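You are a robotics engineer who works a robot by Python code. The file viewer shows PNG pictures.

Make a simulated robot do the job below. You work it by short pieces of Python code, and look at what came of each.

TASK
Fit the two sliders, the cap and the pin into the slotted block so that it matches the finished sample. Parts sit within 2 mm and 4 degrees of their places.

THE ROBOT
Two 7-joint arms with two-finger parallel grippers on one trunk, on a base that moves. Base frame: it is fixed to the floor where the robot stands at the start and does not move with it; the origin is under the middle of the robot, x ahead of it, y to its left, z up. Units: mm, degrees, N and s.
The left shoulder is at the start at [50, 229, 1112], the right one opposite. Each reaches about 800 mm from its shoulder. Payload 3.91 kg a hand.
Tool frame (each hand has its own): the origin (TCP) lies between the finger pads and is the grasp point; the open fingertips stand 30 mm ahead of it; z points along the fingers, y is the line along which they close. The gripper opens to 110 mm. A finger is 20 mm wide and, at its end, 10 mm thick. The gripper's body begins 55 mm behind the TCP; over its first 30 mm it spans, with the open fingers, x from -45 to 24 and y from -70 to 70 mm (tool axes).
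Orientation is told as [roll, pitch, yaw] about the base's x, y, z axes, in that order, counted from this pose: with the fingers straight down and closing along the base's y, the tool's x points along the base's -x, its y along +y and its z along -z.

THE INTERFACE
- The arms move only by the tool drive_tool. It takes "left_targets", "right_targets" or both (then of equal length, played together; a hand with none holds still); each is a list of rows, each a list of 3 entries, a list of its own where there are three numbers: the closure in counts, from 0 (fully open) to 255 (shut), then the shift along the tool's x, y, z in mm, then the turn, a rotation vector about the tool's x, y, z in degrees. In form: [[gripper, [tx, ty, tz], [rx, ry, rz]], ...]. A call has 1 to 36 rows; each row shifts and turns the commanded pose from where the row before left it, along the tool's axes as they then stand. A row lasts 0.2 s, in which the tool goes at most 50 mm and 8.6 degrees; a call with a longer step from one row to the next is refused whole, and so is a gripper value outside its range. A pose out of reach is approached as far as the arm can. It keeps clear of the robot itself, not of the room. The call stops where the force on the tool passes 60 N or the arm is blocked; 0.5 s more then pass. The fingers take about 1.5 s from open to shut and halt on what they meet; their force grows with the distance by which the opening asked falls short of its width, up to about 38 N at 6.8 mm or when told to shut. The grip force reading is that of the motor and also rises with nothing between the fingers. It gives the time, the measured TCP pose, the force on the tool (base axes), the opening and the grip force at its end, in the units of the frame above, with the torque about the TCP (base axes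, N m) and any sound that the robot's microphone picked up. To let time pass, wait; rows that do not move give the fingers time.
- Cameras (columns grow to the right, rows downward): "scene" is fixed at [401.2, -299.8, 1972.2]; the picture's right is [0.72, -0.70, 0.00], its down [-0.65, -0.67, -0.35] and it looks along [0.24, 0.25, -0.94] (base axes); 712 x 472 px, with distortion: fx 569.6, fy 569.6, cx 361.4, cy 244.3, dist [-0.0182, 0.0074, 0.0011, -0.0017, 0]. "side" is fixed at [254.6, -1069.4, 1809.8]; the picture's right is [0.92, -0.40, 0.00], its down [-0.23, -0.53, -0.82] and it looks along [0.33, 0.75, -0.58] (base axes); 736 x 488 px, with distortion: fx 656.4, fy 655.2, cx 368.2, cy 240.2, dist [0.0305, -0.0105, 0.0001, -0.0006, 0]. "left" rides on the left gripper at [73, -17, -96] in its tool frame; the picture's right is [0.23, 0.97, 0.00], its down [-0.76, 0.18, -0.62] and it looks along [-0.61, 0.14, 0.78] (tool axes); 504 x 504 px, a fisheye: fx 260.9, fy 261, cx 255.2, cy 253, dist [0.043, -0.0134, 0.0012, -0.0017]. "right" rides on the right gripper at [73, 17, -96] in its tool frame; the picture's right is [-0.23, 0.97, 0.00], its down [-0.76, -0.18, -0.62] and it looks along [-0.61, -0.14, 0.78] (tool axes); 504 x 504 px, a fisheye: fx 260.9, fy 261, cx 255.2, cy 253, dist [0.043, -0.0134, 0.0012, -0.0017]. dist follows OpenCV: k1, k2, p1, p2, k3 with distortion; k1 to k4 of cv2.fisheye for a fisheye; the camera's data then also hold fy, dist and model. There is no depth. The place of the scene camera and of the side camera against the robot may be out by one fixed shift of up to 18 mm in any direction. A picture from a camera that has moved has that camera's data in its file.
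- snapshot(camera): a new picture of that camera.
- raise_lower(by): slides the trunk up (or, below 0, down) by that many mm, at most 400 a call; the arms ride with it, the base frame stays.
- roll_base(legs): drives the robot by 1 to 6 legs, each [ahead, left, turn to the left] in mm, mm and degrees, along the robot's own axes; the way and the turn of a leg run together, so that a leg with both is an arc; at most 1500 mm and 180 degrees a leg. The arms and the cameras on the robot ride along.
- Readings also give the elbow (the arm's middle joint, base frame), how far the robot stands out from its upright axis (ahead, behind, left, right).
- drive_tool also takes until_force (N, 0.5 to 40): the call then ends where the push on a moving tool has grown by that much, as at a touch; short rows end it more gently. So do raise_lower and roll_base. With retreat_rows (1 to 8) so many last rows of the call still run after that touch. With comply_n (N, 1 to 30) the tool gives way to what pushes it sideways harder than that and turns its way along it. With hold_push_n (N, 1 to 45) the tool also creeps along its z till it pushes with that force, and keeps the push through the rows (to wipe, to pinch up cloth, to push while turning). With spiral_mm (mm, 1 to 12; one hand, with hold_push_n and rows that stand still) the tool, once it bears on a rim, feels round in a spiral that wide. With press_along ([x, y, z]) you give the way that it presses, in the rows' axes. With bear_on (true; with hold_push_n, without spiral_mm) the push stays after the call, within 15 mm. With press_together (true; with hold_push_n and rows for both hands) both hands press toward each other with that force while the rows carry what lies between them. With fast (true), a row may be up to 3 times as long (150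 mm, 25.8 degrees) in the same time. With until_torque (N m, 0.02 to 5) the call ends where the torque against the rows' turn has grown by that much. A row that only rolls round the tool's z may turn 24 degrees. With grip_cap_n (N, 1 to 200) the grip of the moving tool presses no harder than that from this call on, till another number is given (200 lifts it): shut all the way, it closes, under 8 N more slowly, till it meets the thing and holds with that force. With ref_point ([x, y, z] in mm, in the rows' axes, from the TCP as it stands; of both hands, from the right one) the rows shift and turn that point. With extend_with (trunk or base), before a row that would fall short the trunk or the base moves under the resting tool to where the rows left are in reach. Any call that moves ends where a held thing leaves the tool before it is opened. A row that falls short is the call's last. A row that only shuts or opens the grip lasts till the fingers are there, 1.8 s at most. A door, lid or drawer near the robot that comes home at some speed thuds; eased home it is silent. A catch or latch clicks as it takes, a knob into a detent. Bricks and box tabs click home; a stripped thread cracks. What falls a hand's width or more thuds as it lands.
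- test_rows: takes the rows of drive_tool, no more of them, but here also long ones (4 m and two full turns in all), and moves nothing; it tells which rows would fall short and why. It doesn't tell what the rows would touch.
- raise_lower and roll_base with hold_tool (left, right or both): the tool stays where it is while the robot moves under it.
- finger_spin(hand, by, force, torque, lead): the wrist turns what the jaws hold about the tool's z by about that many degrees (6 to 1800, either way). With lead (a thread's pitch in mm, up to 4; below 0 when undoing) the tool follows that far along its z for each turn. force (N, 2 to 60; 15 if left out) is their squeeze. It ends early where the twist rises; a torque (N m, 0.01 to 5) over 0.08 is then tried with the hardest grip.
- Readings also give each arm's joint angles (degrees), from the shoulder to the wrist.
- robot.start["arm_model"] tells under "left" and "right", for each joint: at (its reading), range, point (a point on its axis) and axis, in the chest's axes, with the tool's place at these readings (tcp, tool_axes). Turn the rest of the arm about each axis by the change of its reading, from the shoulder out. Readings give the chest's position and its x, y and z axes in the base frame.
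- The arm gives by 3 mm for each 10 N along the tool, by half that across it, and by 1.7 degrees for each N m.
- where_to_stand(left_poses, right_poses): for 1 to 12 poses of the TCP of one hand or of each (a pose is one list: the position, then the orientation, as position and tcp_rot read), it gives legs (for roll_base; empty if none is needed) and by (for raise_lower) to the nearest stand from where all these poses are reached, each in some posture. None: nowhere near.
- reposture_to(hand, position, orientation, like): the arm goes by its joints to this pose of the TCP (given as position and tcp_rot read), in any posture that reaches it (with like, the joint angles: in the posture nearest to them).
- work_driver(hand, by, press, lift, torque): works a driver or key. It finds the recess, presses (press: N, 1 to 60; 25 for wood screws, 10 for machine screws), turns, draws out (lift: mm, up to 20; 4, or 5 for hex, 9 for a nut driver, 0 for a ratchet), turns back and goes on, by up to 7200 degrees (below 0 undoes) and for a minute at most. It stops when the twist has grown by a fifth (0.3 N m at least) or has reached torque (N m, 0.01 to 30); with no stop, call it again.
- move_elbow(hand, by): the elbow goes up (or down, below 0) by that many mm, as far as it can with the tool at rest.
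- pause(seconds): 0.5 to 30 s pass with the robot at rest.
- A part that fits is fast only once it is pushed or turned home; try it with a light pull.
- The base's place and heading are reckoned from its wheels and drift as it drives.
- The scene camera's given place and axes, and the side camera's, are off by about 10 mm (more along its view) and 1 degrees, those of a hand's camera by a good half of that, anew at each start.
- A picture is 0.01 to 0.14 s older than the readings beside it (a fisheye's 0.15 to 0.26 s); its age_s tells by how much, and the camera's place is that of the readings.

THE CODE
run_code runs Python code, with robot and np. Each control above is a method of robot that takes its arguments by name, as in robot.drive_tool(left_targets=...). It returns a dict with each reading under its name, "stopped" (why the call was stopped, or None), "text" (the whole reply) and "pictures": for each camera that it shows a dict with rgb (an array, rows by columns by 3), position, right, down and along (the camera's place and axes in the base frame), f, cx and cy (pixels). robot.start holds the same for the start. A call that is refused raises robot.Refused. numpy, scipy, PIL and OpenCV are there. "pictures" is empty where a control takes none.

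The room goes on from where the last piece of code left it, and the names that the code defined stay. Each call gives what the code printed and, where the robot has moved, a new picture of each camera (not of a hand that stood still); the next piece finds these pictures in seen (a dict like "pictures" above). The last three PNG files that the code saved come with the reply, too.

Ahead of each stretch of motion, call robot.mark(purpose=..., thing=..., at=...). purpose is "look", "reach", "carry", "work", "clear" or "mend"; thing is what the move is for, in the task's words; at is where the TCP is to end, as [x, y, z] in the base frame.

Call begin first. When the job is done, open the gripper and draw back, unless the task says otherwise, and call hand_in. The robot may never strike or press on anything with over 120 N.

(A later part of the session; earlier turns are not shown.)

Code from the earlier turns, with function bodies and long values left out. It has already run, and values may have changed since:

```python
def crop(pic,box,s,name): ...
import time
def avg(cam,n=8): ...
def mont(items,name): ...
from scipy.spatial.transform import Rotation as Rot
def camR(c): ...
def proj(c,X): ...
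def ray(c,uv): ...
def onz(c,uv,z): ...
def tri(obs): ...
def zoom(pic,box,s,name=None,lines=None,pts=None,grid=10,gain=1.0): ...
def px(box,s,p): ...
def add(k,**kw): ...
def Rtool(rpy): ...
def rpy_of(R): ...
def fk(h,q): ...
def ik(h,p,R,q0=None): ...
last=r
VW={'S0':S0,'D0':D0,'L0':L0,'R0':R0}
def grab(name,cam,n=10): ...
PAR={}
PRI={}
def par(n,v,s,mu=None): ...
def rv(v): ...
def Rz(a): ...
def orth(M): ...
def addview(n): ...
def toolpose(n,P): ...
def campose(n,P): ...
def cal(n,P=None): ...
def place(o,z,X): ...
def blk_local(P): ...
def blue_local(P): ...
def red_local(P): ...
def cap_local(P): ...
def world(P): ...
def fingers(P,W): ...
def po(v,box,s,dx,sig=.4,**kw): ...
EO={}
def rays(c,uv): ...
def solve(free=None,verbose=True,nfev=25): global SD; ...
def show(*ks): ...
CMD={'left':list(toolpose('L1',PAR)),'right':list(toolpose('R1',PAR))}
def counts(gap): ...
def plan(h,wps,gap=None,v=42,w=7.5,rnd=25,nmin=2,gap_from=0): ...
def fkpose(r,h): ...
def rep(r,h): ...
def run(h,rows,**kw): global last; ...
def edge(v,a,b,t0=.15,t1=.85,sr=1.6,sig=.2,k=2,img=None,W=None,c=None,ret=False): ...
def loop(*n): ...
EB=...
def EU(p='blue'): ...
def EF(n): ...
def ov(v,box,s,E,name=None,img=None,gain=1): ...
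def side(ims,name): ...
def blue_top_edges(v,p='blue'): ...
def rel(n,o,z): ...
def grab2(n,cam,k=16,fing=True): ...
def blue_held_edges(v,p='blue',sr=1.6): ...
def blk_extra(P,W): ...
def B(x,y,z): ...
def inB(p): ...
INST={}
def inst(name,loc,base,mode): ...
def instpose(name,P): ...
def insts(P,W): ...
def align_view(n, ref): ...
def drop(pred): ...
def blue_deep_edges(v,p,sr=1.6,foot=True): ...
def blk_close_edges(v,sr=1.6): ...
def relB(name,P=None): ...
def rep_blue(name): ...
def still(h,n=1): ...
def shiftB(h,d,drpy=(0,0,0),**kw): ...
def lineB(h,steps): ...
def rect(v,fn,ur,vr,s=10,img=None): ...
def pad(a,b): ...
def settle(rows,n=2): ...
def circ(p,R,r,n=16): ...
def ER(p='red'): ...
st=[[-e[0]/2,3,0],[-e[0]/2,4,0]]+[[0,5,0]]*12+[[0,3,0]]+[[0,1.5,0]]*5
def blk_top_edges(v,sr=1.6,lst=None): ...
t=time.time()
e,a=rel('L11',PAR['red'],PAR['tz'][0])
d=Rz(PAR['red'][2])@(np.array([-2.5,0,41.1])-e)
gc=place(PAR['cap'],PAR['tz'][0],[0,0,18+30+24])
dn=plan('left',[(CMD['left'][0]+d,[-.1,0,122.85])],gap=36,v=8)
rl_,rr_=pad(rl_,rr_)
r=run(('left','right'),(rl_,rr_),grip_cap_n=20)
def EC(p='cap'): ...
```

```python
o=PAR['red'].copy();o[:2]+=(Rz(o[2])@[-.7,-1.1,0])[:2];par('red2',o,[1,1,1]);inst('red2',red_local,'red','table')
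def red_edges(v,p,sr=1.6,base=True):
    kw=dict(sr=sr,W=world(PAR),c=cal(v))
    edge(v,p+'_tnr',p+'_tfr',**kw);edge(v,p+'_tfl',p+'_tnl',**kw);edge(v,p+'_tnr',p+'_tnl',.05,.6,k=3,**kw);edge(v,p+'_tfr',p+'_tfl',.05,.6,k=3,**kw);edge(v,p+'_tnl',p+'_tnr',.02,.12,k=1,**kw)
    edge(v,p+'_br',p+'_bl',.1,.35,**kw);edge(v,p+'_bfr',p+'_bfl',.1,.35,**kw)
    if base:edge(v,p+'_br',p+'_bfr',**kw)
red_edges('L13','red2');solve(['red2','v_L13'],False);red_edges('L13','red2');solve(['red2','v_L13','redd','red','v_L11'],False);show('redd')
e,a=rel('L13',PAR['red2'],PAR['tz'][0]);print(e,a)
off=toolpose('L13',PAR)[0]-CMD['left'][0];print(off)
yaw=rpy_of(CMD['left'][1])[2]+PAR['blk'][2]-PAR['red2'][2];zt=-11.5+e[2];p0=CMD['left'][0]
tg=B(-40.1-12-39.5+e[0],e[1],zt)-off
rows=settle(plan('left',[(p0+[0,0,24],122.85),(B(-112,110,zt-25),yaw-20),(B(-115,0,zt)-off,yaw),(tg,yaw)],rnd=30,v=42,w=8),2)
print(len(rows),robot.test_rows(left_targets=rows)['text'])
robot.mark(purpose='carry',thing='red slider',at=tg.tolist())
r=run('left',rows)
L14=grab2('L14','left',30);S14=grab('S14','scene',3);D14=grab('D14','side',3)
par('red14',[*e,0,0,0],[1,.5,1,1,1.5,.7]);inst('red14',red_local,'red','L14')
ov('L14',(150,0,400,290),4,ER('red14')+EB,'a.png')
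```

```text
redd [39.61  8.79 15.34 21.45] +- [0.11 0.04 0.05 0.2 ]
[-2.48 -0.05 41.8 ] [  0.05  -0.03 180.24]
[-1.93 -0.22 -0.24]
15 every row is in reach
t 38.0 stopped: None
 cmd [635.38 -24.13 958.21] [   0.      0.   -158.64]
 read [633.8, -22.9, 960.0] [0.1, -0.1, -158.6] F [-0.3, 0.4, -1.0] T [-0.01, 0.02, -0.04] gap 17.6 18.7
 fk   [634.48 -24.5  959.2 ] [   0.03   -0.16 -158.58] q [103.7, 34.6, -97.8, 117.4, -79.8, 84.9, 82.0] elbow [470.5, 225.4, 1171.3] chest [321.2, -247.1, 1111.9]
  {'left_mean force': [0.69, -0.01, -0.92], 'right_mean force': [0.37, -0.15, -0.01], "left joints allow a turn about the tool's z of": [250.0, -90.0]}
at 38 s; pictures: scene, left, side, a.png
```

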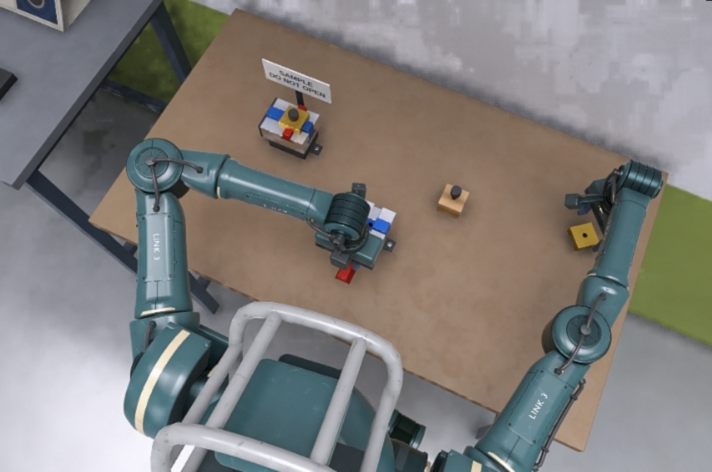

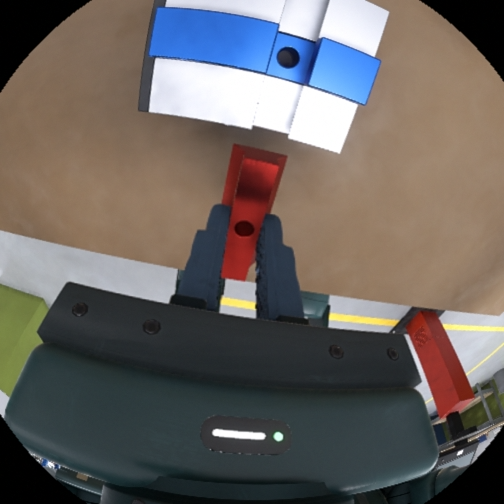

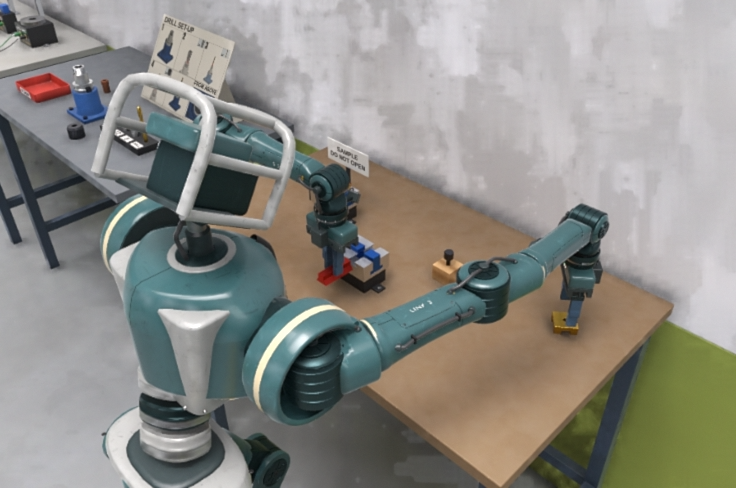

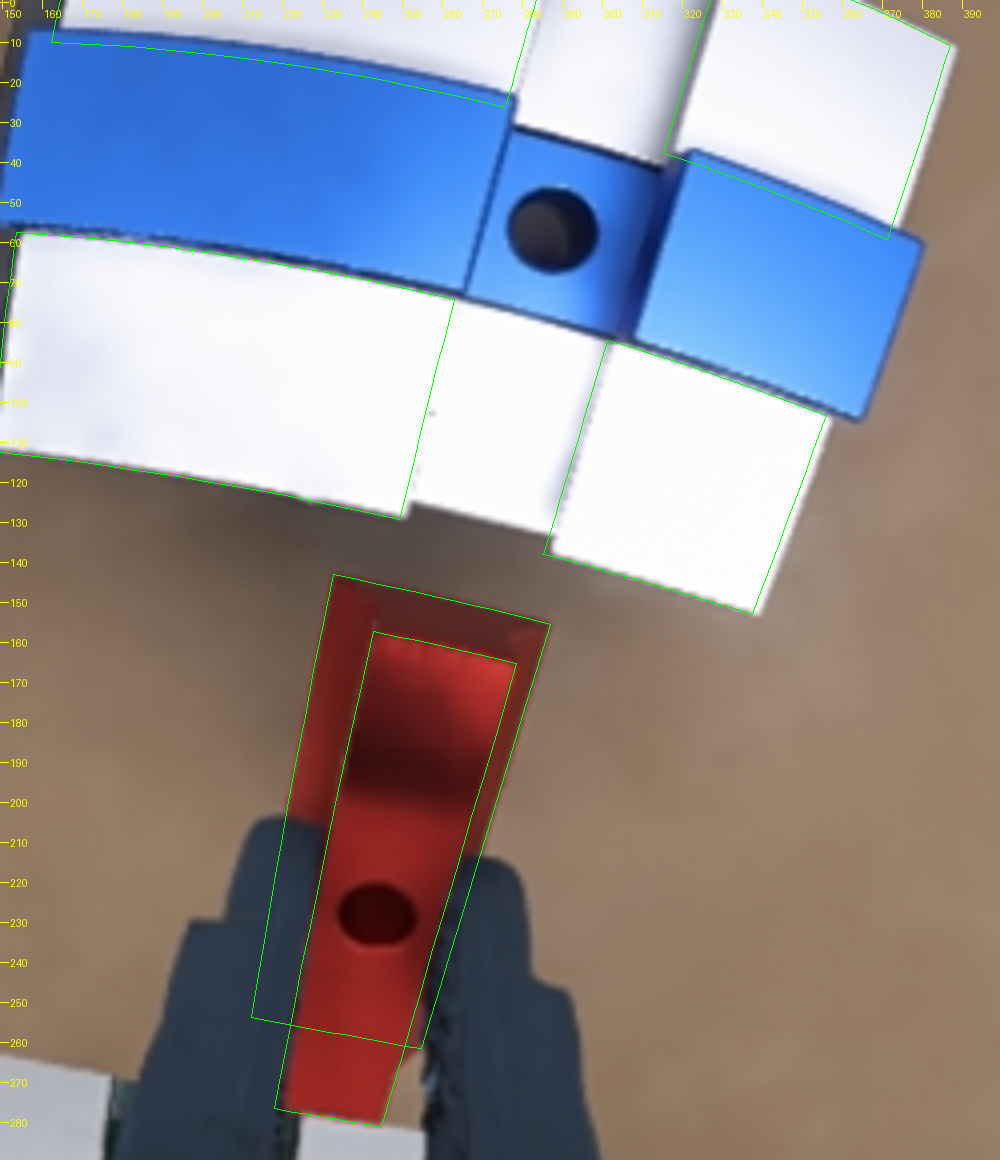

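```python
LE=[('near_stop','near_g1',.05,.65,3),('near_g2','near_open',.1,.9,2),('near_open','ni_open',.1,.85,2),('near_stop','ni_stop',.1,.85,2),('fi_open','far_open',.2,.85,2),('near_g1','ni_g1',.025,.06,1),('near_g2','ni_g2',.025,.06,1)]
blk_top_edges('L14',2.5,LE);solve(['v_L14'],False);blk_top_edges('L14',1.6,LE);edge('L14','gr_n1','gr_n2',.3,.75,sig=.3)
edge('L14','blueH_t_far_l','blueH_t_far_r',sig=.3);edge('L14','blueH_t_near_l','blueH_t_n1_l',sig=.3)
po('L14',(150,0,400,290),4,0,blueH_hole=(552,230),red14_hole=(377,915))
red_edges('L14','red14')
for k in(('L14','red14_tnr','red14_tnl'),('L14','red14_tfr','red14_tfl')):EO.pop(k,None)
solve(['v_L14','red14','blueH'],False)
def rep_red(name):
    p,R=relB(name);L=PAR['redd'][0];print('nose sole',p+R@[L,0,0],'mid',p,'tail sole',p+R@[-L,0,0],'angles',Rot.from_matrix(R).as_euler('xyz',degrees=True))
rep_red('red14');show('red14','v_L14','blueH')
side([ov('D14',(305,235,395,300),9,ER('red14')+EB),ov('S14',(320,240,375,295),10,ER('red14'))],'a.png')
```

```text
nose sole [-51.9    1.38  -9.97] mid [-91.51   1.34 -10.12] tail sole [-131.11    1.3   -10.26] angles [-0.15 -0.21  0.06]
red14 [-2.56 -0.15 41.62 -0.09 -0.29 -0.2 ] +- [0.09 0.28 0.24 0.48 0.2  0.23]
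v_L14 [-0.42  1.02 -0.58  0.01 -0.02  0.07] +- [0.1  0.12 0.21 0.1  0.09 0.07]
blueH [ -0.29   0.15 -31.66  -0.    -0.06  89.67] +- [0.17 0.14 0.22 0.19 0.18 0.24]
at 38 s; pictures: a.png
```

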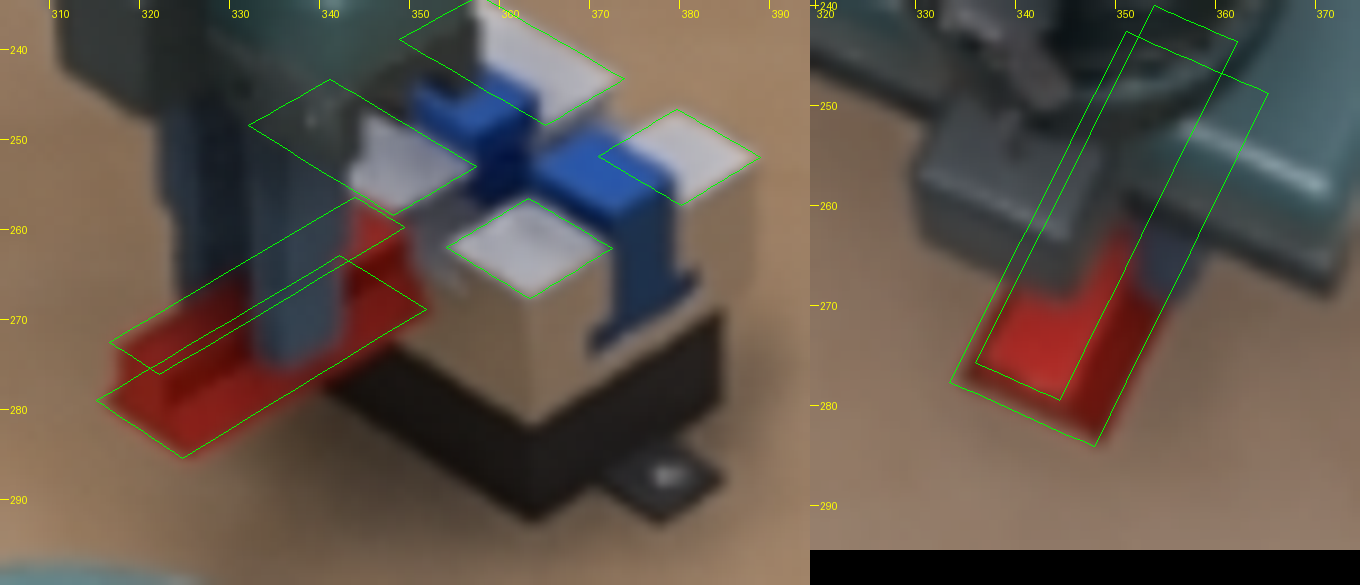

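```python
def red_fixed(n):
    p='red'+n
    for v,a,b,t0,t1 in(('D','bl','br',.05,.5),('D','bl','bfl',.15,.85),('D','tfl','tfr',.03,.25),('S','bl','br',.05,.35),('S','bl','bfl',.15,.85)):edge(v+n,p+'_'+a,p+'_'+b,t0,t1,sig=.3)
red_fixed('14');solve(verbose=False);rep_red('red14');show('blkd','redd','m_left','tz','red14')
p,R=relB('red14');nose=p+R@[PAR['redd'][0],0,0]
robot.mark(purpose='carry',thing='red slider',at=B(-52,0,30).tolist())
r=run('left',settle(shiftB('left',[-43.5-nose[0],-nose[1],-11.5-nose[2]],v=6),2))
L15=grab2('L15','left',30);S15=grab('S15','scene',3);D15=grab('D15','side',3)
par('red15',PAR['red14'],[.5,.3,.5,.5,.5,.4]);inst('red15',red_local,'red','L15')
blk_top_edges('L15',3.5,LE[:5]);solve(['v_L15'],False);blk_top_edges('L15',1.6,LE);red_edges('L15','red15',base=False)
for k in(('L15','red15_tnr','red15_tnl'),('L15','red15_tfr','red15_tfl')):EO.pop(k,None)
solve(['v_L15','red15'],False);red_fixed('15');solve(['v_L15','red15'],False);rep_red('red15');show('red15')
ov('L15',(130,20,400,290),4,ER('red15')+EB,'a.png')
```

```text
nose sole [-51.84   1.35 -10.18] mid [-91.34   1.12 -10.36] tail sole [-130.85    0.9   -10.53] angles [-0.39 -0.26  0.33]
blkd [40.17 38.15 62.2  12.09  9.27 79.17 31.87 12.1 ] +- [0.07 0.07 0.11 0.05 0.03 0.29 0.49 0.2 ]
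redd [39.5   8.76 15.35 21.6 ] +- [0.12 0.04 0.05 0.21]
m_left [ 7.58  5.5  -4.7  -0.14  0.13  0.21] +- [0.34 0.31 0.46 0.15 0.2  0.08]
tz [848.65] +- [0.48]
red14 [-2.55 -0.23 41.72 -0.33 -0.3   0.04] +- [0.26 0.28 0.45 0.46 0.23 0.23]
t 39.3 stopped: None
 cmd [643.64 -22.36 956.9 ] [   0.      0.   -158.64]
 read [641.7, -22.3, 957.6] [0.1, -0.1, -158.6] F [-0.3, 0.6, -0.6] T [-0.01, 0.0, 0.0] gap 17.6 18.3
 fk   [642.66 -23.14 957.67] [   0.12   -0.01 -158.71] q [103.3, 34.0, -97.9, 115.7, -80.2, 84.8, 80.8] elbow [474.1, 226.4, 1171.9] chest [321.2, -246.9, 1111.9]
  {'left_mean force': [-0.2, 0.25, -1.18], 'right_mean force': [0.0, -0.38, -0.2], "left joints allow a turn about the tool's z of": [250.0, -90.0]}
nose sole [-42.84  -0.99 -12.78] mid [-82.34  -0.98 -12.86] tail sole [-121.85   -0.97  -12.94] angles [-0.33 -0.11 -0.02]
red15 [-2.36 -0.24 41.94 -0.29 -0.11 -0.08] +- [0.1  0.2  0.23 0.32 0.22 0.17]
at 39 s; pictures: scene, left, side, a.png
```

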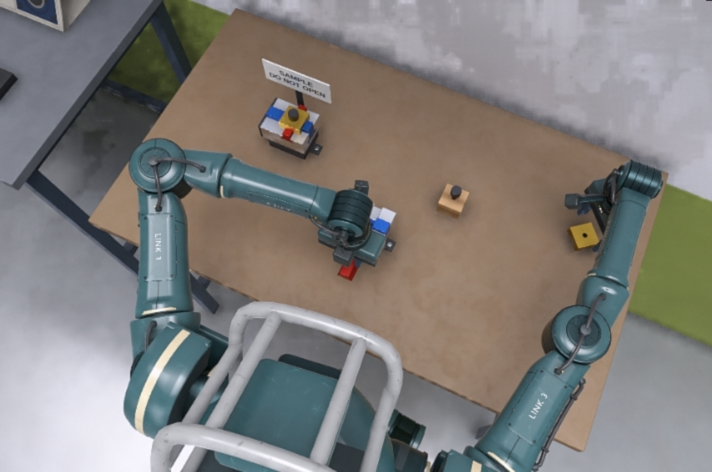

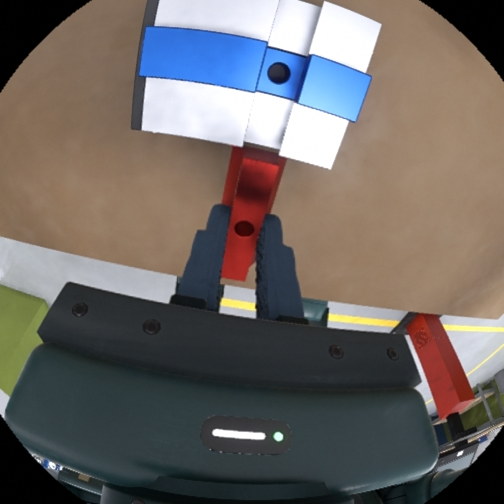

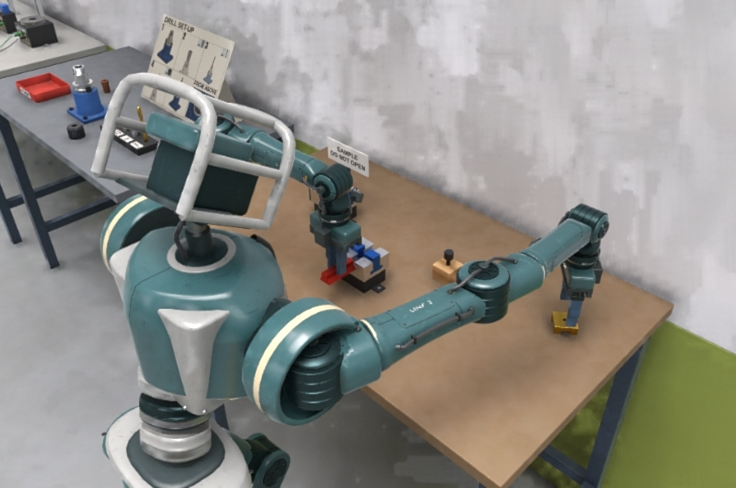

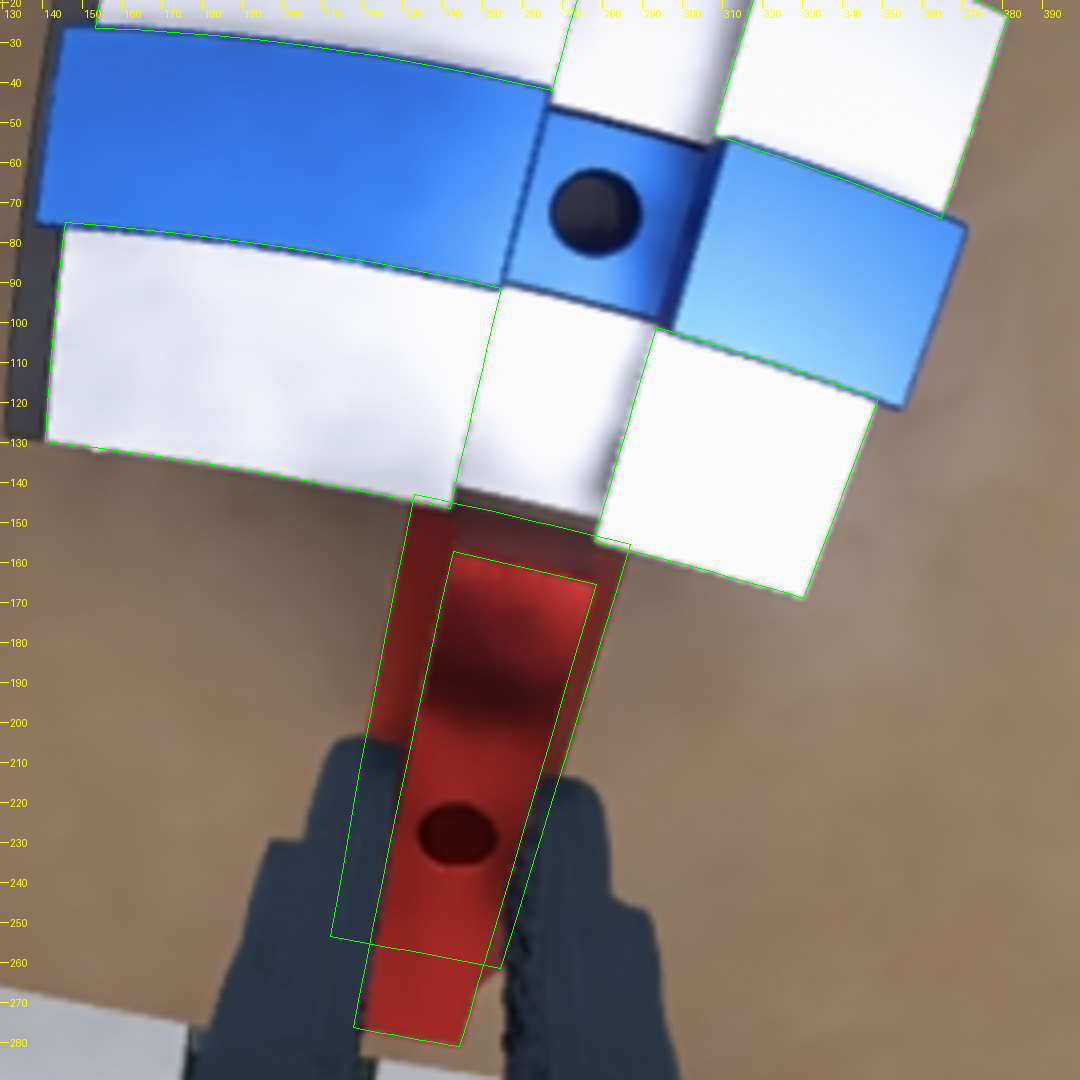

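```python
LE2=LE+[('ni_g1','ni_stop',.1,.9,3),('ni_g2','ni_open',.2,.9,2)]
for v in('L14','L15'):blk_top_edges(v,1.6,LE);edge(v,'blueH_t_far_l','blueH_t_far_r',sig=.3);edge(v,'blueH_t_near_l','blueH_t_n1_l',sig=.3);edge(v,'gr_n1','gr_n2',.3,.75,sig=.3)
po('L15',(130,20,400,290),4,0,blueH_hole=(596,212),red15_hole=(457,835))
import io,contextlib
def solve_rep(keys,free=None):
    f=io.StringIO()
    with contextlib.redirect_stdout(f):solve(free)
    print('\n'.join(l for l in f.getvalue().split('\n') if l.split(' ')[0] in keys))
solve_rep(['L14','L15','D14','D15','S14','S15']);rep_red('red14');rep_red('red15');show('red14','red15');
for v in('L14','L15'):p,R=toolpose(v,PAR);print(inB(p),rpy_of(R))
side([ov('D14',(305,245,365,295),12,ER('red14')),ov('D15',(305,245,365,295),12,ER('red15'))],'a.png')
for v in('14','15'):print({k[1:]:np.round(EO[k][0],2).tolist() for k in EO if k[0]=='D'+v})
```

```text
D14 edges rms 0.34 []
D15 edges rms 0.26 []
L14 pts rms 0.18 []
L14 edges rms 0.12 []
L15 pts rms 0.21 []
L15 edges rms 0.09 []
S14 edges rms 0.43 []
S15 edges rms 0.11 []
nose sole [-51.82   1.35 -10.21] mid [-91.34   1.14 -10.4 ] tail sole [-130.86    0.92  -10.59] angles [-0.35 -0.28  0.31]
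nose sole [-42.86  -1.   -12.82] mid [-82.38  -0.98 -12.9 ] tail sole [-121.9    -0.95  -12.98] angles [-0.31 -0.11 -0.04]
red14 [-2.62 -0.22 41.6  -0.3  -0.34  0.03] +- [0.23 0.28 0.38 0.46 0.23 0.23]
red15 [-2.44 -0.23 41.86 -0.26 -0.13 -0.09] +- [0.22 0.19 0.34 0.31 0.26 0.18]
[-94.16   1.16  31.19] [   0.06   -0.06 -158.45]
[-84.9   -0.98  28.96] [   0.05   -0.02 -158.68]
{('red14_bl', 'red14_br'): [[329.35, 283.21], [336.1, 279.31]], ('red14_bl', 'red14_bfl'): [[322.02, 283.3], [318.19, 280.76]], ('red14_tfl', 'red14_tfr'): [[319.23, 272.06], [322.86, 269.79]]}
{('red15_bl', 'red15_br'): [[333.23, 282.05], [340.21, 278.68]], ('red15_bl', 'red15_bfl'): [[325.95, 283.17], [322.17, 280.57]], ('red15_tfl', 'red15_tfr'): [[323.16, 270.94], [326.84, 268.85]]}
at 39 s; pictures: a.png
```

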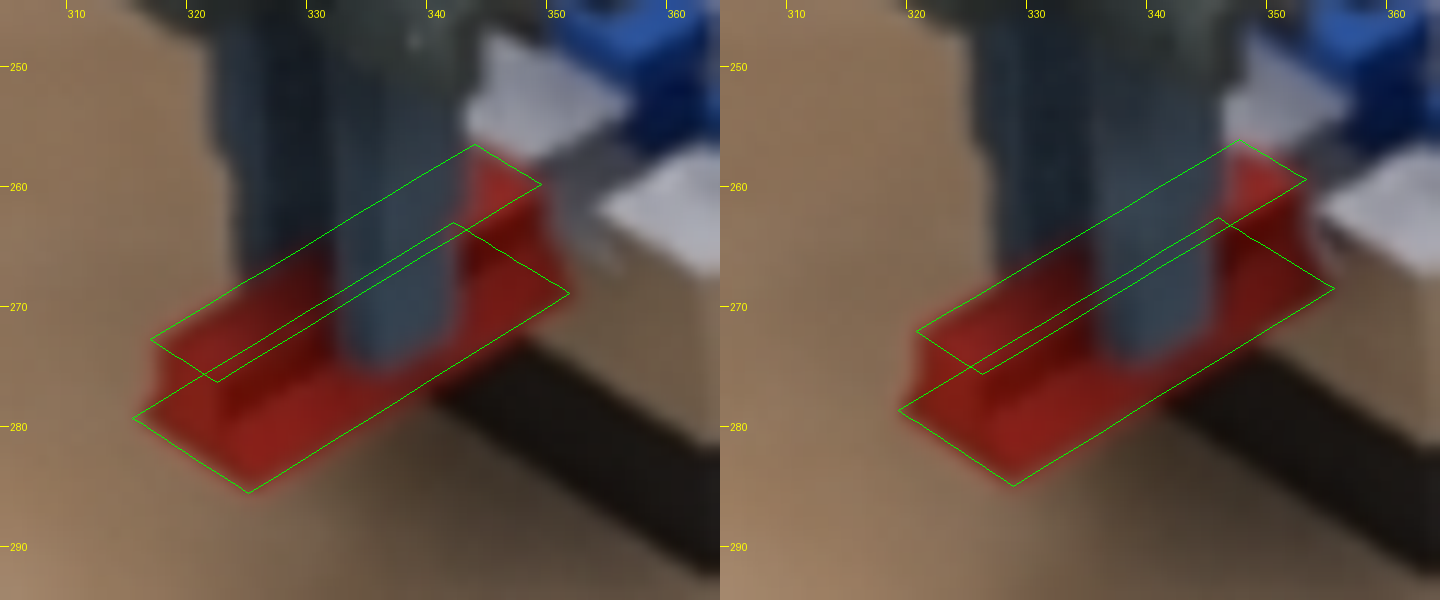

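```python
def meas_red(n,prev):
    grab2('L'+n,'left',24);grab('S'+n,'scene',2);grab('D'+n,'side',2);v='L'+n;p='red'+n
    par(p,PAR[prev],[.3,.2,.3,.3,.3,.3]);inst(p,red_local,'red',v)
    blk_top_edges(v,4,LE[:5]);solve(['v_'+v],False);blk_top_edges(v,1.6,LE);edge(v,'blueH_t_far_l','blueH_t_far_r',sig=.3);edge(v,'blueH_t_near_l','blueH_t_n1_l',sig=.3);red_edges(v,p,base=False)
    for k in((v,p+'_tnr',p+'_tnl'),(v,p+'_tfr',p+'_tfl')):EO.pop(k,None)
    solve(['v_'+v,p],False);red_fixed(n);solve_rep([v,'S'+n,'D'+n],['v_'+v,p]);rep_red(p);show(p)
r=run('left',settle(lineB('left',[[.6,.9,1.2]]),3))
meas_red('16','red15')
```

```text
t 40.2 stopped: None
 cmd [643.88 -21.31 958.1 ] [   0.      0.   -158.64]
 read [641.1, -20.9, 959.7] [0.1, -0.1, -158.6] F [-0.2, -0.3, -1.4] T [0.0, -0.01, -0.02] gap 17.6 18.3
 fk   [642.29 -21.98 958.87] [   0.09   -0.09 -158.72] q [103.4, 34.2, -97.8, 115.7, -80.0, 85.0, 80.6] elbow [472.8, 225.2, 1169.5] chest [321.2, -246.9, 1111.9]
  {'left_mean force': [-0.06, -0.29, -1.06], 'right_mean force': [-0.12, -0.16, -0.08], "left joints allow a turn about the tool's z of": [250.0, -90.0]}
D16 edges rms 0.26 []
L16 edges rms 0.08 []
S16 edges rms 0.20 []
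nose sole [-42.42   0.38 -10.95] mid [-81.95   0.38 -11.13] tail sole [-121.47    0.38  -11.31] angles [-0.33 -0.26 -0.  ]
red16 [-2.46 -0.22 41.77 -0.25 -0.17 -0.09] +- [0.09 0.13 0.18 0.21 0.18 0.14]
at 40 s; pictures: scene, side
```

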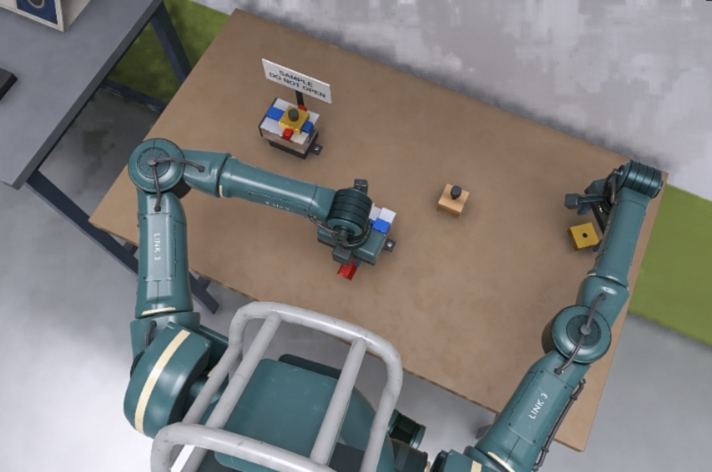

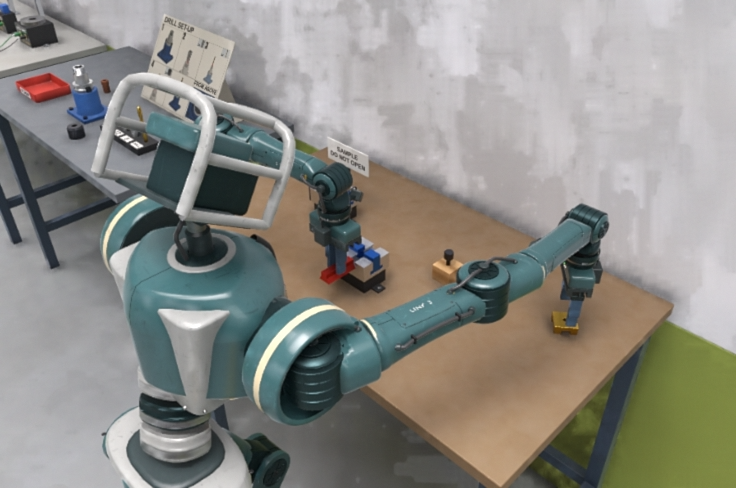

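```python
robot.mark(purpose='work',thing='red slider',at=B(-2.5,0,30.4).tolist())
st=[[1,-.25,-.4]]+[[s,0,0] for s in(1,1,1.5,2.5,4,5,5,5,3,3,4,5,5,4,3,3,4,5,5,5,4,2.5)]
print(np.sum(st,0))
r=run('left',settle(lineB('left',st),2),until_force=4)
print(inB(r['left_position']))
```

```text
[81.5  -0.25 -0.4 ]
t 41.8 stopped: stopped in row 5 (left hand): the force on the tool changed by as much as was asked; the commanded pose now lies on the row's line, as far along as the tool got
 cmd [643.7 -20.1 959.5] [   0.1   -0.1 -158.6]
 read [643.7, -20.1, 959.5] [0.1, -0.1, -158.6] F [-0.6, -0.2, 0.5] T [0.01, -0.01, -0.02] gap 17.6 18.5
 fk   [644.93 -20.75 958.83] [   0.04   -0.03 -158.64] q [103.3, 34.1, -97.8, 115.1, -80.1, 85.1, 80.2] elbow [470.0, 225.1, 1172.9] chest [321.1, -247.0, 1111.9]
  {"left joints allow a turn about the tool's z of": [250.0, -90.0], 'stopped in row 5 (left hand)': "the force on the tool changed by as much as was asked; the commanded pose now lies on the row's line, as far along as the tool got"}
[-82.82   0.35  31.51]
at 42 s; pictures: scene, side
```

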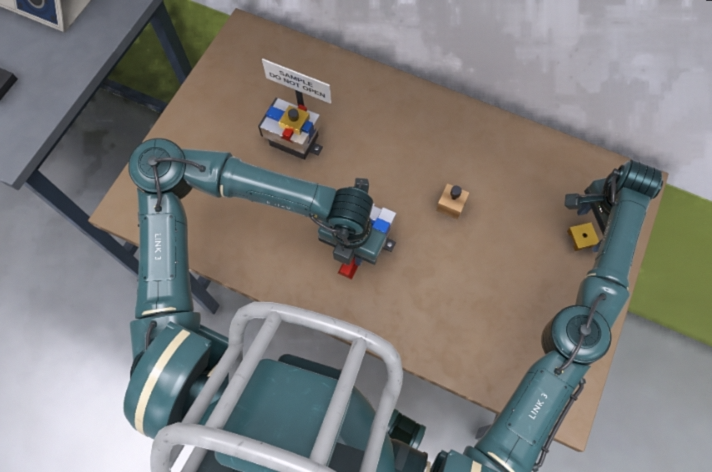

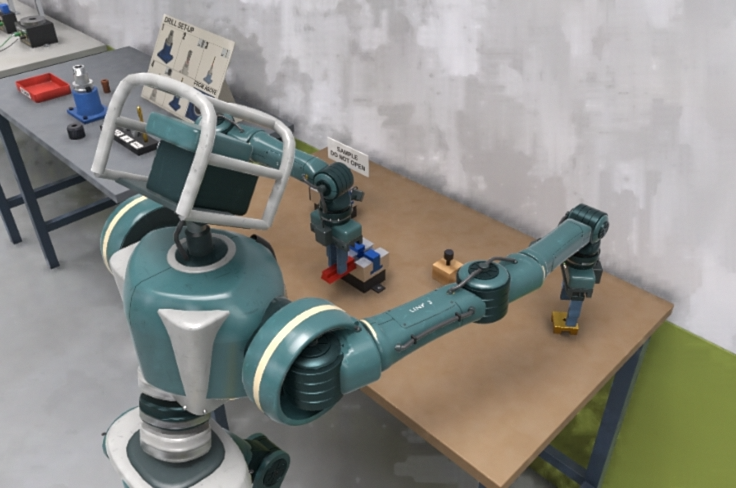

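```python
meas_red('17','red16');PRI['red17']=(PRI['red17'][0],np.array([1,.3,1,.5,2,.5]));solve_rep(['L17'],['v_L17','red17']);rep_red('red17');show('red17')
side([zoom(VW['L16'],(215,120,305,290),6),zoom(VW['L17'],(215,120,305,290),6),ov('L17',(215,120,305,290),6,ER('red17')+EB)],'a.png')
```

```text
D17 edges rms 0.24 []
L17 edges rms 0.11 []
S17 edges rms 0.19 []
nose sole [-40.03  -0.11 -11.14] mid [-79.55  -0.09 -11.31] tail sole [-119.07   -0.07  -11.49] angles [-0.23 -0.26 -0.03]
red17 [-2.3  -0.2  41.81 -0.22 -0.28 -0.1 ] +- [0.09 0.13 0.18 0.21 0.18 0.14]
L17 edges rms 0.11 []
nose sole [-40.01  -0.11 -11.1 ] mid [-79.54  -0.08 -11.31] tail sole [-119.06   -0.05  -11.52] angles [-0.18 -0.31 -0.04]
red17 [-2.27 -0.17 41.81 -0.17 -0.33 -0.11] +- [0.1  0.2  0.25 0.33 0.24 0.18]
at 42 s; pictures: a.png
```

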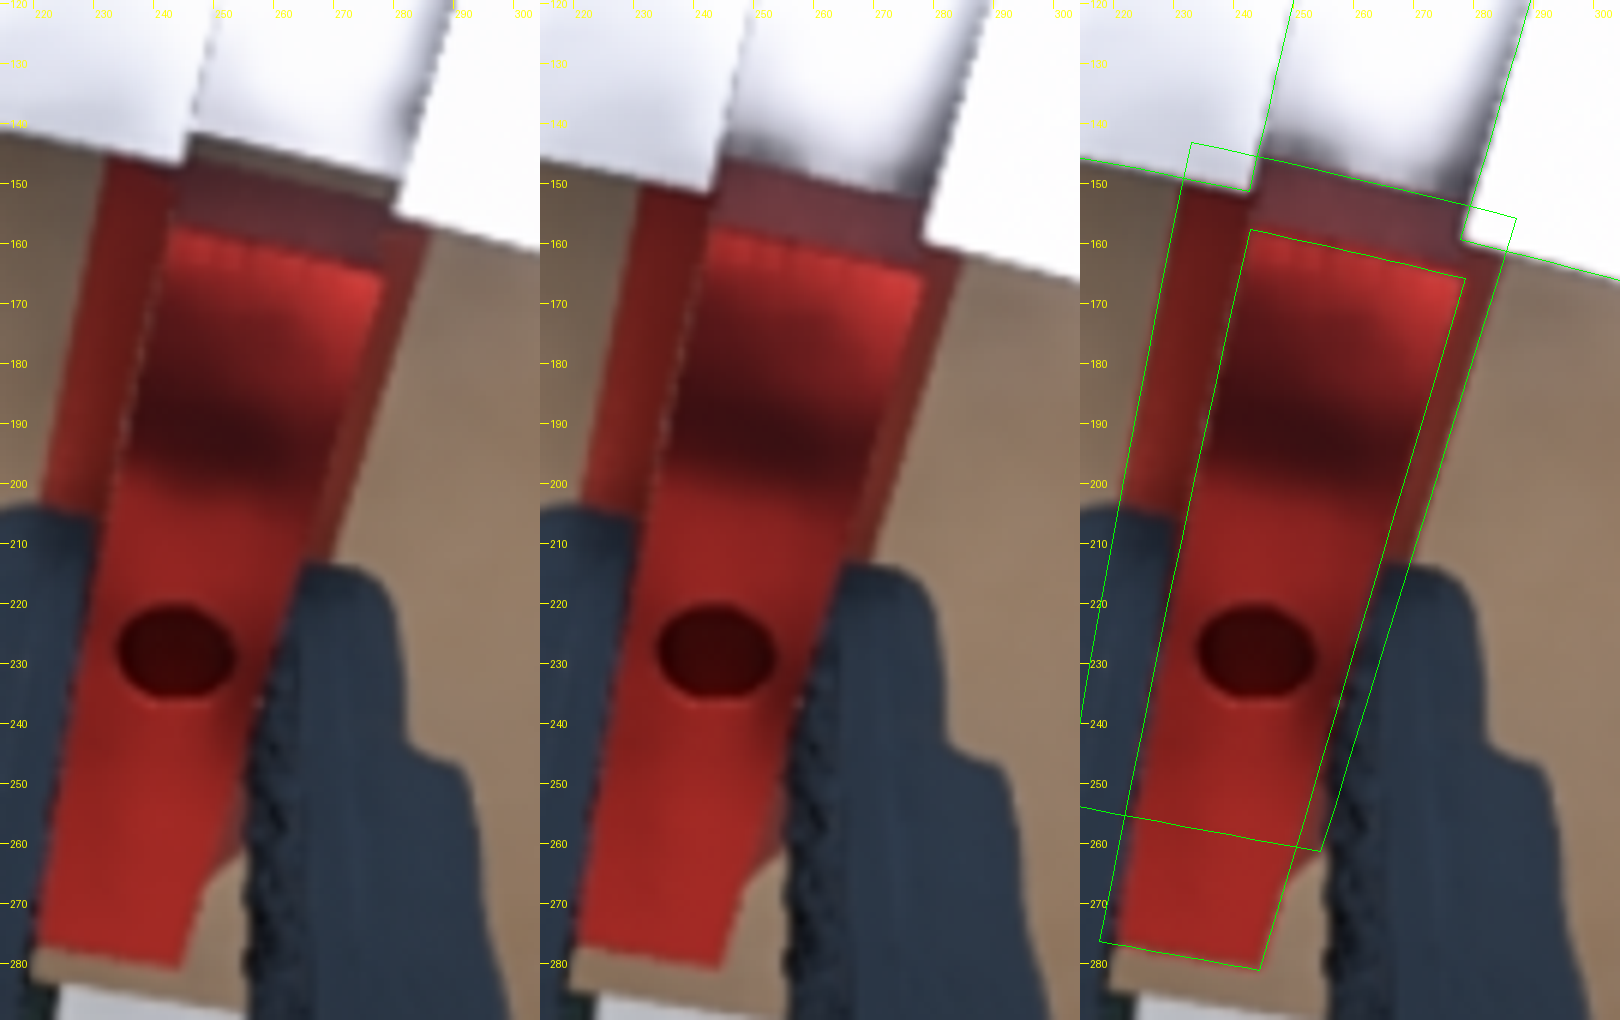

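```python
def eres(v,P):
    W=world(P);c=cal(v,P);out={}
    for k in EO:
        if k[0]==v:
            n=np.cross(W[k[1]]-c['position'],W[k[2]]-c['position']);n/=np.linalg.norm(n);out[k[1].split('_',1)[1]+'/'+k[2].split('_',1)[1]]=np.round(rays(c,EO[k][0])@n*c['f'],2).tolist()
    return out
for n in('15','16','17'):
    for dz in(0,-1):
        P=dict(PAR);P['v_L'+n]=PAR['v_L'+n]+[0,0,dz,0,0,0];print(n,dz,eres('D'+n,P),eres('S'+n,P))
print({k:v for k,v in eres('D0',PAR).items() if k in('tfl/tfr','bl/br','tnl/tfl','n1/n2')})
print(eres('L17',PAR))
for dz in(0,-1):
    P=dict(PAR);P['v_R9']=PAR['v_R9']+[0,0,dz,0,0,0];print(eres('D9',P))
```

```text
15 0 {'bl/br': [-0.29, 0.5], 'bl/bfl': [-0.13, -0.04], 'tfl/tfr': [0.11, 0.2]} {'bl/br': [-0.15, -0.15], 'bl/bfl': [0.04, -0.06]}
15 -1 {'bl/br': [-0.6, 0.18], 'bl/bfl': [0.16, 0.25], 'tfl/tfr': [-0.21, -0.12]} {'bl/br': [-0.22, -0.22], 'bl/bfl': [0.17, 0.07]}
16 0 {'bl/br': [-0.33, 0.47], 'bl/bfl': [-0.18, 0.02], 'tfl/tfr': [0.16, 0.17]} {'bl/br': [-0.02, -0.02], 'bl/bfl': [0.01, 0.41]}
16 -1 {'bl/br': [-0.65, 0.15], 'bl/bfl': [0.11, 0.31], 'tfl/tfr': [-0.16, -0.16]} {'bl/br': [-0.09, -0.09], 'bl/bfl': [0.14, 0.54]}
17 0 {'bl/br': [-0.33, 0.37], 'bl/bfl': [-0.05, -0.06], 'tfl/tfr': [0.27, 0.17]} {'bl/br': [-0.29, -0.19], 'bl/bfl': [0.13, 0.02]}
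17 -1 {'bl/br': [-0.65, 0.06], 'bl/bfl': [0.24, 0.23], 'tfl/tfr': [-0.06, -0.15]} {'bl/br': [-0.36, -0.27], 'bl/bfl': [0.26, 0.16]}
{'n1/n2': [0.35, 0.16], 'tfl/tfr': [0.36, 0.18], 'bl/br': [-0.07, 0.05], 'tnl/tfl': [0.16, 0.06]}
{'near_stop/near_g1': [0.24, 0.06, 0.07], 'near_g2/near_open': [-0.01, 0.09], 'near_open/ni_open': [0.07, 0.08], 'near_stop/ni_stop': [0.11, 0.11], 'fi_open/far_open': [-0.07, -0.15], 'near_g1/ni_g1': [-0.15], 'near_g2/ni_g2': [0.01], 't_far_l/t_far_r': [0.09, 0.01], 't_near_l/t_n1_l': [-0.03, -0.3], 'tnr/tfr': [0.1, -0.09], 'tfl/tnl': [0.11, -0.08], 'tnl/tnr': [0.01], 'br/bl': [-0.07, 0.01], 'bfr/bfl': [0.02, 0.01]}
{'b_near_r/b_far_r': [-0.16, -0.34], 't_far_l/t_n2_l': [0.06, 0.17], 't_far_r/t_n2_r': [0.07, 0.08]}
{'b_near_r/b_far_r': [-0.47, -0.65], 't_far_l/t_n2_l': [0.39, 0.49], 't_far_r/t_n2_r': [0.39, 0.4]}
at 42 s; pictures: none, as the robot has not moved
```

```python
CMD['left'][1]=Rtool([0,0,-158.64])
robot.mark(purpose='work',thing='red slider',at=B(-2.5,0,30).tolist())
st=[[-.2,.05,-.45],[.2,0,0]]+[[s,0,0] for s in(.5,.7,1,1.5,2.5,4,5,5,4,2,2,2,3,5,5,4,3,3,4,5,5,5,4,2.5)]
print(np.sum(st,0))
r=run('left',settle(lineB('left',st),2),until_force=4)
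print(inB(r['left_position']))
```

```text
[78.7   0.05 -0.45]
t 43.7 stopped: stopped in row 7 (left hand): the force on the tool changed by as much as was asked; the commanded pose now lies on the row's line, as far along as the tool got
 cmd [644.2 -20.3 959.9] [   0.1    0.  -158.6]
 read [644.2, -20.3, 959.9] [0.1, 0.0, -158.6] F [-0.4, -0.2, 0.6] T [0.03, -0.01, 0.01] gap 17.6 18.0
 fk   [645.42 -21.03 959.38] [   0.02    0.02 -158.66] q [103.3, 34.0, -97.7, 115.0, -80.1, 85.2, 80.2] elbow [470.0, 225.1, 1172.9] chest [321.1, -247.0, 1111.9]
  {"left joints allow a turn about the tool's z of": [250.0, -90.0], 'stopped in row 7 (left hand)': "the force on the tool changed by as much as was asked; the commanded pose now lies on the row's line, as far along as the tool got"}
[-82.43  -0.02  31.91]
at 44 s; pictures: scene, side
```

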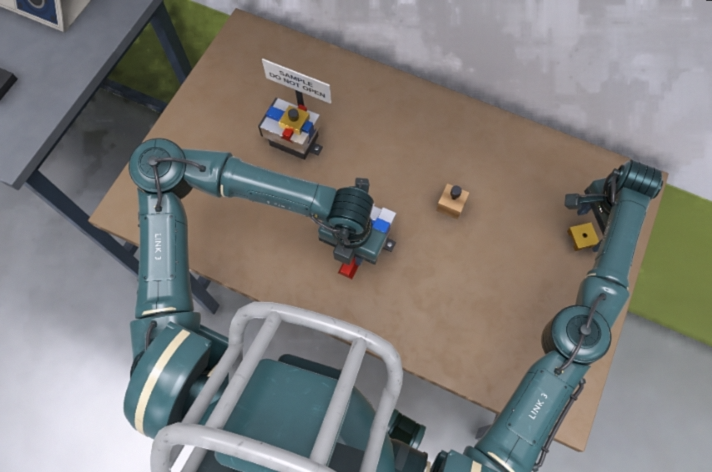

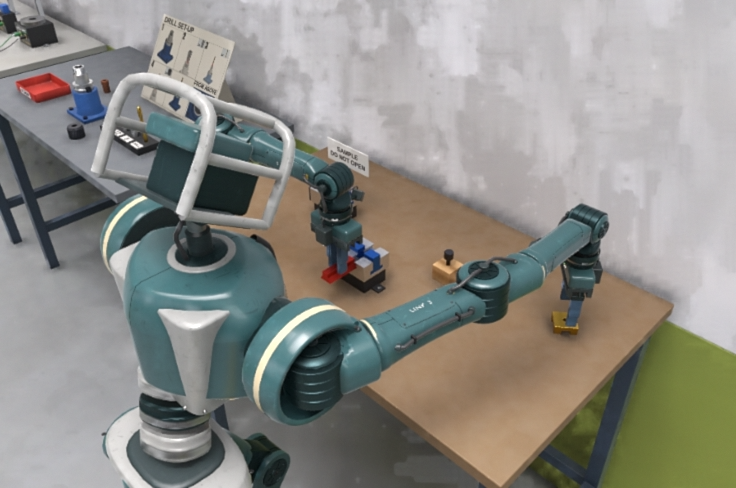

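```python
meas_red('18','red17');PRI['red18']=(PRI['red18'][0],np.array([1,.3,1,.5,2,.5]));solve_rep(['L18'],['v_L18','red18']);rep_red('red18');show('red18')
for v in('L15','L16','L17','L18'):p,R=toolpose(v,PAR);print(inB(p),rpy_of(R))
side([zoom(VW['L17'],(215,120,305,290),6),zoom(VW['L18'],(215,120,305,290),6),ov('L18',(215,120,305,290),6,ER('red18')+EB)],'a.png')
print(last['text'])
```

```text
D18 edges rms 0.23 []
L18 edges rms 0.08 []
S18 edges rms 0.10 []
nose sole [-39.64  -0.39 -10.7 ] mid [-79.16  -0.42 -10.92] tail sole [-118.68   -0.45  -11.14] angles [-0.17 -0.32  0.04]
red18 [-2.28 -0.16 41.79 -0.14 -0.36 -0.09] +- [0.09 0.13 0.18 0.21 0.18 0.14]
L18 edges rms 0.08 []
nose sole [-39.62  -0.39 -10.65] mid [-79.14  -0.42 -10.9 ] tail sole [-118.66   -0.44  -11.14] angles [-0.15 -0.35  0.04]
red18 [-2.28 -0.15 41.76 -0.12 -0.39 -0.09] +- [0.1  0.2  0.25 0.33 0.24 0.18]
[-84.9   -0.98  28.96] [   0.05   -0.02 -158.68]
[-84.59   0.4   30.63] [   0.08    0.08 -158.65]
[-82.03  -0.11  30.49] [   0.02   -0.02 -158.66]
[-81.68  -0.46  30.85] [   0.03   -0.03 -158.6 ]
t: 43.7
left_position: [644.2, -20.3, 959.9]
left_tcp_rot: [0.1, 0.0, -158.6]
left_contact_force: [-0.4, -0.2, 0.6]
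left_ft_torque: [0.03, -0.01, 0.01]
left_finger_gap: 17.6
left_grasp_force: 18.0
left_joint angles: [103.3, 34.0, -97.7, 115.0, -80.1, 85.2, 80.2]
left_elbow: [470.0, 225.1, 1172.9]
right_position: [1041.8, -302.3, 922.0]
right_tcp_rot: [-0.1, -0.3, -29.7]
right_contact_force: [0.1, 0.7, 0.4]
right_ft_torque: [0.01, -0.03, 0.02]
right_finger_gap: 72.2
right_grasp_force: 0.1
right_joint angles: [90.5, 15.9, -93.6, 16.8, -86.8, 89.4, -128.3]
right_elbow: [756.7, -394.6, 1114.7]
left joints allow a turn about the tool's z of: [250.0, -90.0]
trunk travel left (down, up): [-332.0, 171.0]
robot x, y, heading: [320.4, -246.1, 21.0]
stands out: [712.0, 295.0, 446.0, 364.0]
chest position: [321.1, -247.0, 1111.9]
chest axes: [[0.9336, 0.3582, 0.0001], [-0.3582, 0.9336, 0.0], [-0.0001, 0.0, 1.0]]
stopped in row 7 (left hand): the force on the tool changed by as much as was asked; the commanded pose now lies on the row's line, as far along as the tool got
at 44 s; pictures: a.png
```

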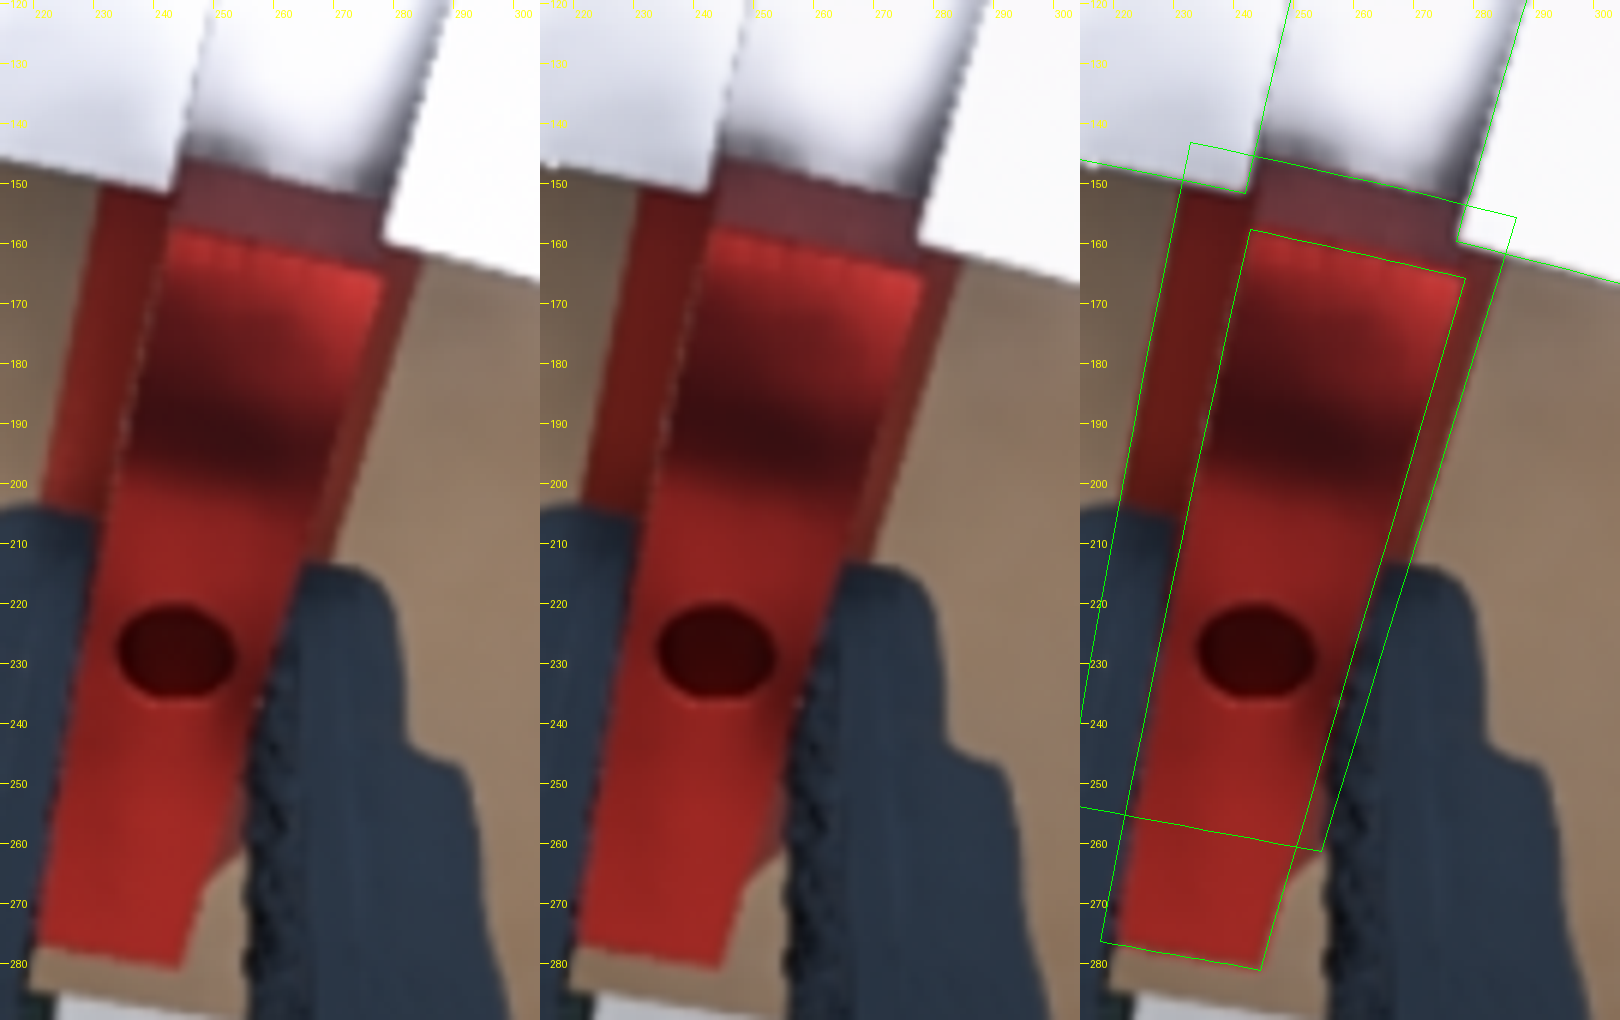

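```python
CMD['left'][1]=Rtool([0,0,-158.64])
robot.mark(purpose='work',thing='red slider',at=B(-2.5,0,30).tolist())
r=run('left',settle(lineB('left',[[0,.35,-.4],[0,.05,-.3],[0,0,-.25],[0,0,-.2],[0,0,-.2]]),3),hold_push_n=3,press_along=[1,0,0])
print(r['text'].split('\n')[-4:]);print(inB(r['left_position']))
CMD['left']=[np.array(r['left_position']),Rtool([0,0,-158.64])]
```

```text
t 45.4 stopped: None
 cmd [644.05 -19.93 958.55] [   0.      0.   -158.64]
 read [643.8, -20.4, 959.2] [0.0, 0.1, -158.7] F [-3.7, -1.1, 3.7] T [-0.01, -0.04, 0.04] gap 17.6 18.0
 fk   [644.76 -21.67 958.39] [   0.09    0.01 -158.74] q [103.2, 34.0, -97.8, 115.1, -80.2, 85.0, 80.2] elbow [472.4, 227.9, 1170.5] chest [320.7, -247.2, 1111.9]
  {'left_mean force': [-3.16, -1.25, 3.9], 'right_mean force': [0.05, 0.1, 0.16], "left joints allow a turn about the tool's z of": [250.0, -90.0]}
['robot x, y, heading: [320.4, -246.2, 21.0]', 'stands out: [712.0, 295.0, 447.0, 364.0]', 'chest position: [320.7, -247.2, 1111.9]', 'chest axes: [[0.9336, 0.3582, 0.0006], [-0.3582, 0.9336, 0.0001], [-0.0005, -0.0003, 1.0]]']
[-82.84   0.03  31.21]
at 45 s; pictures: scene, side
```

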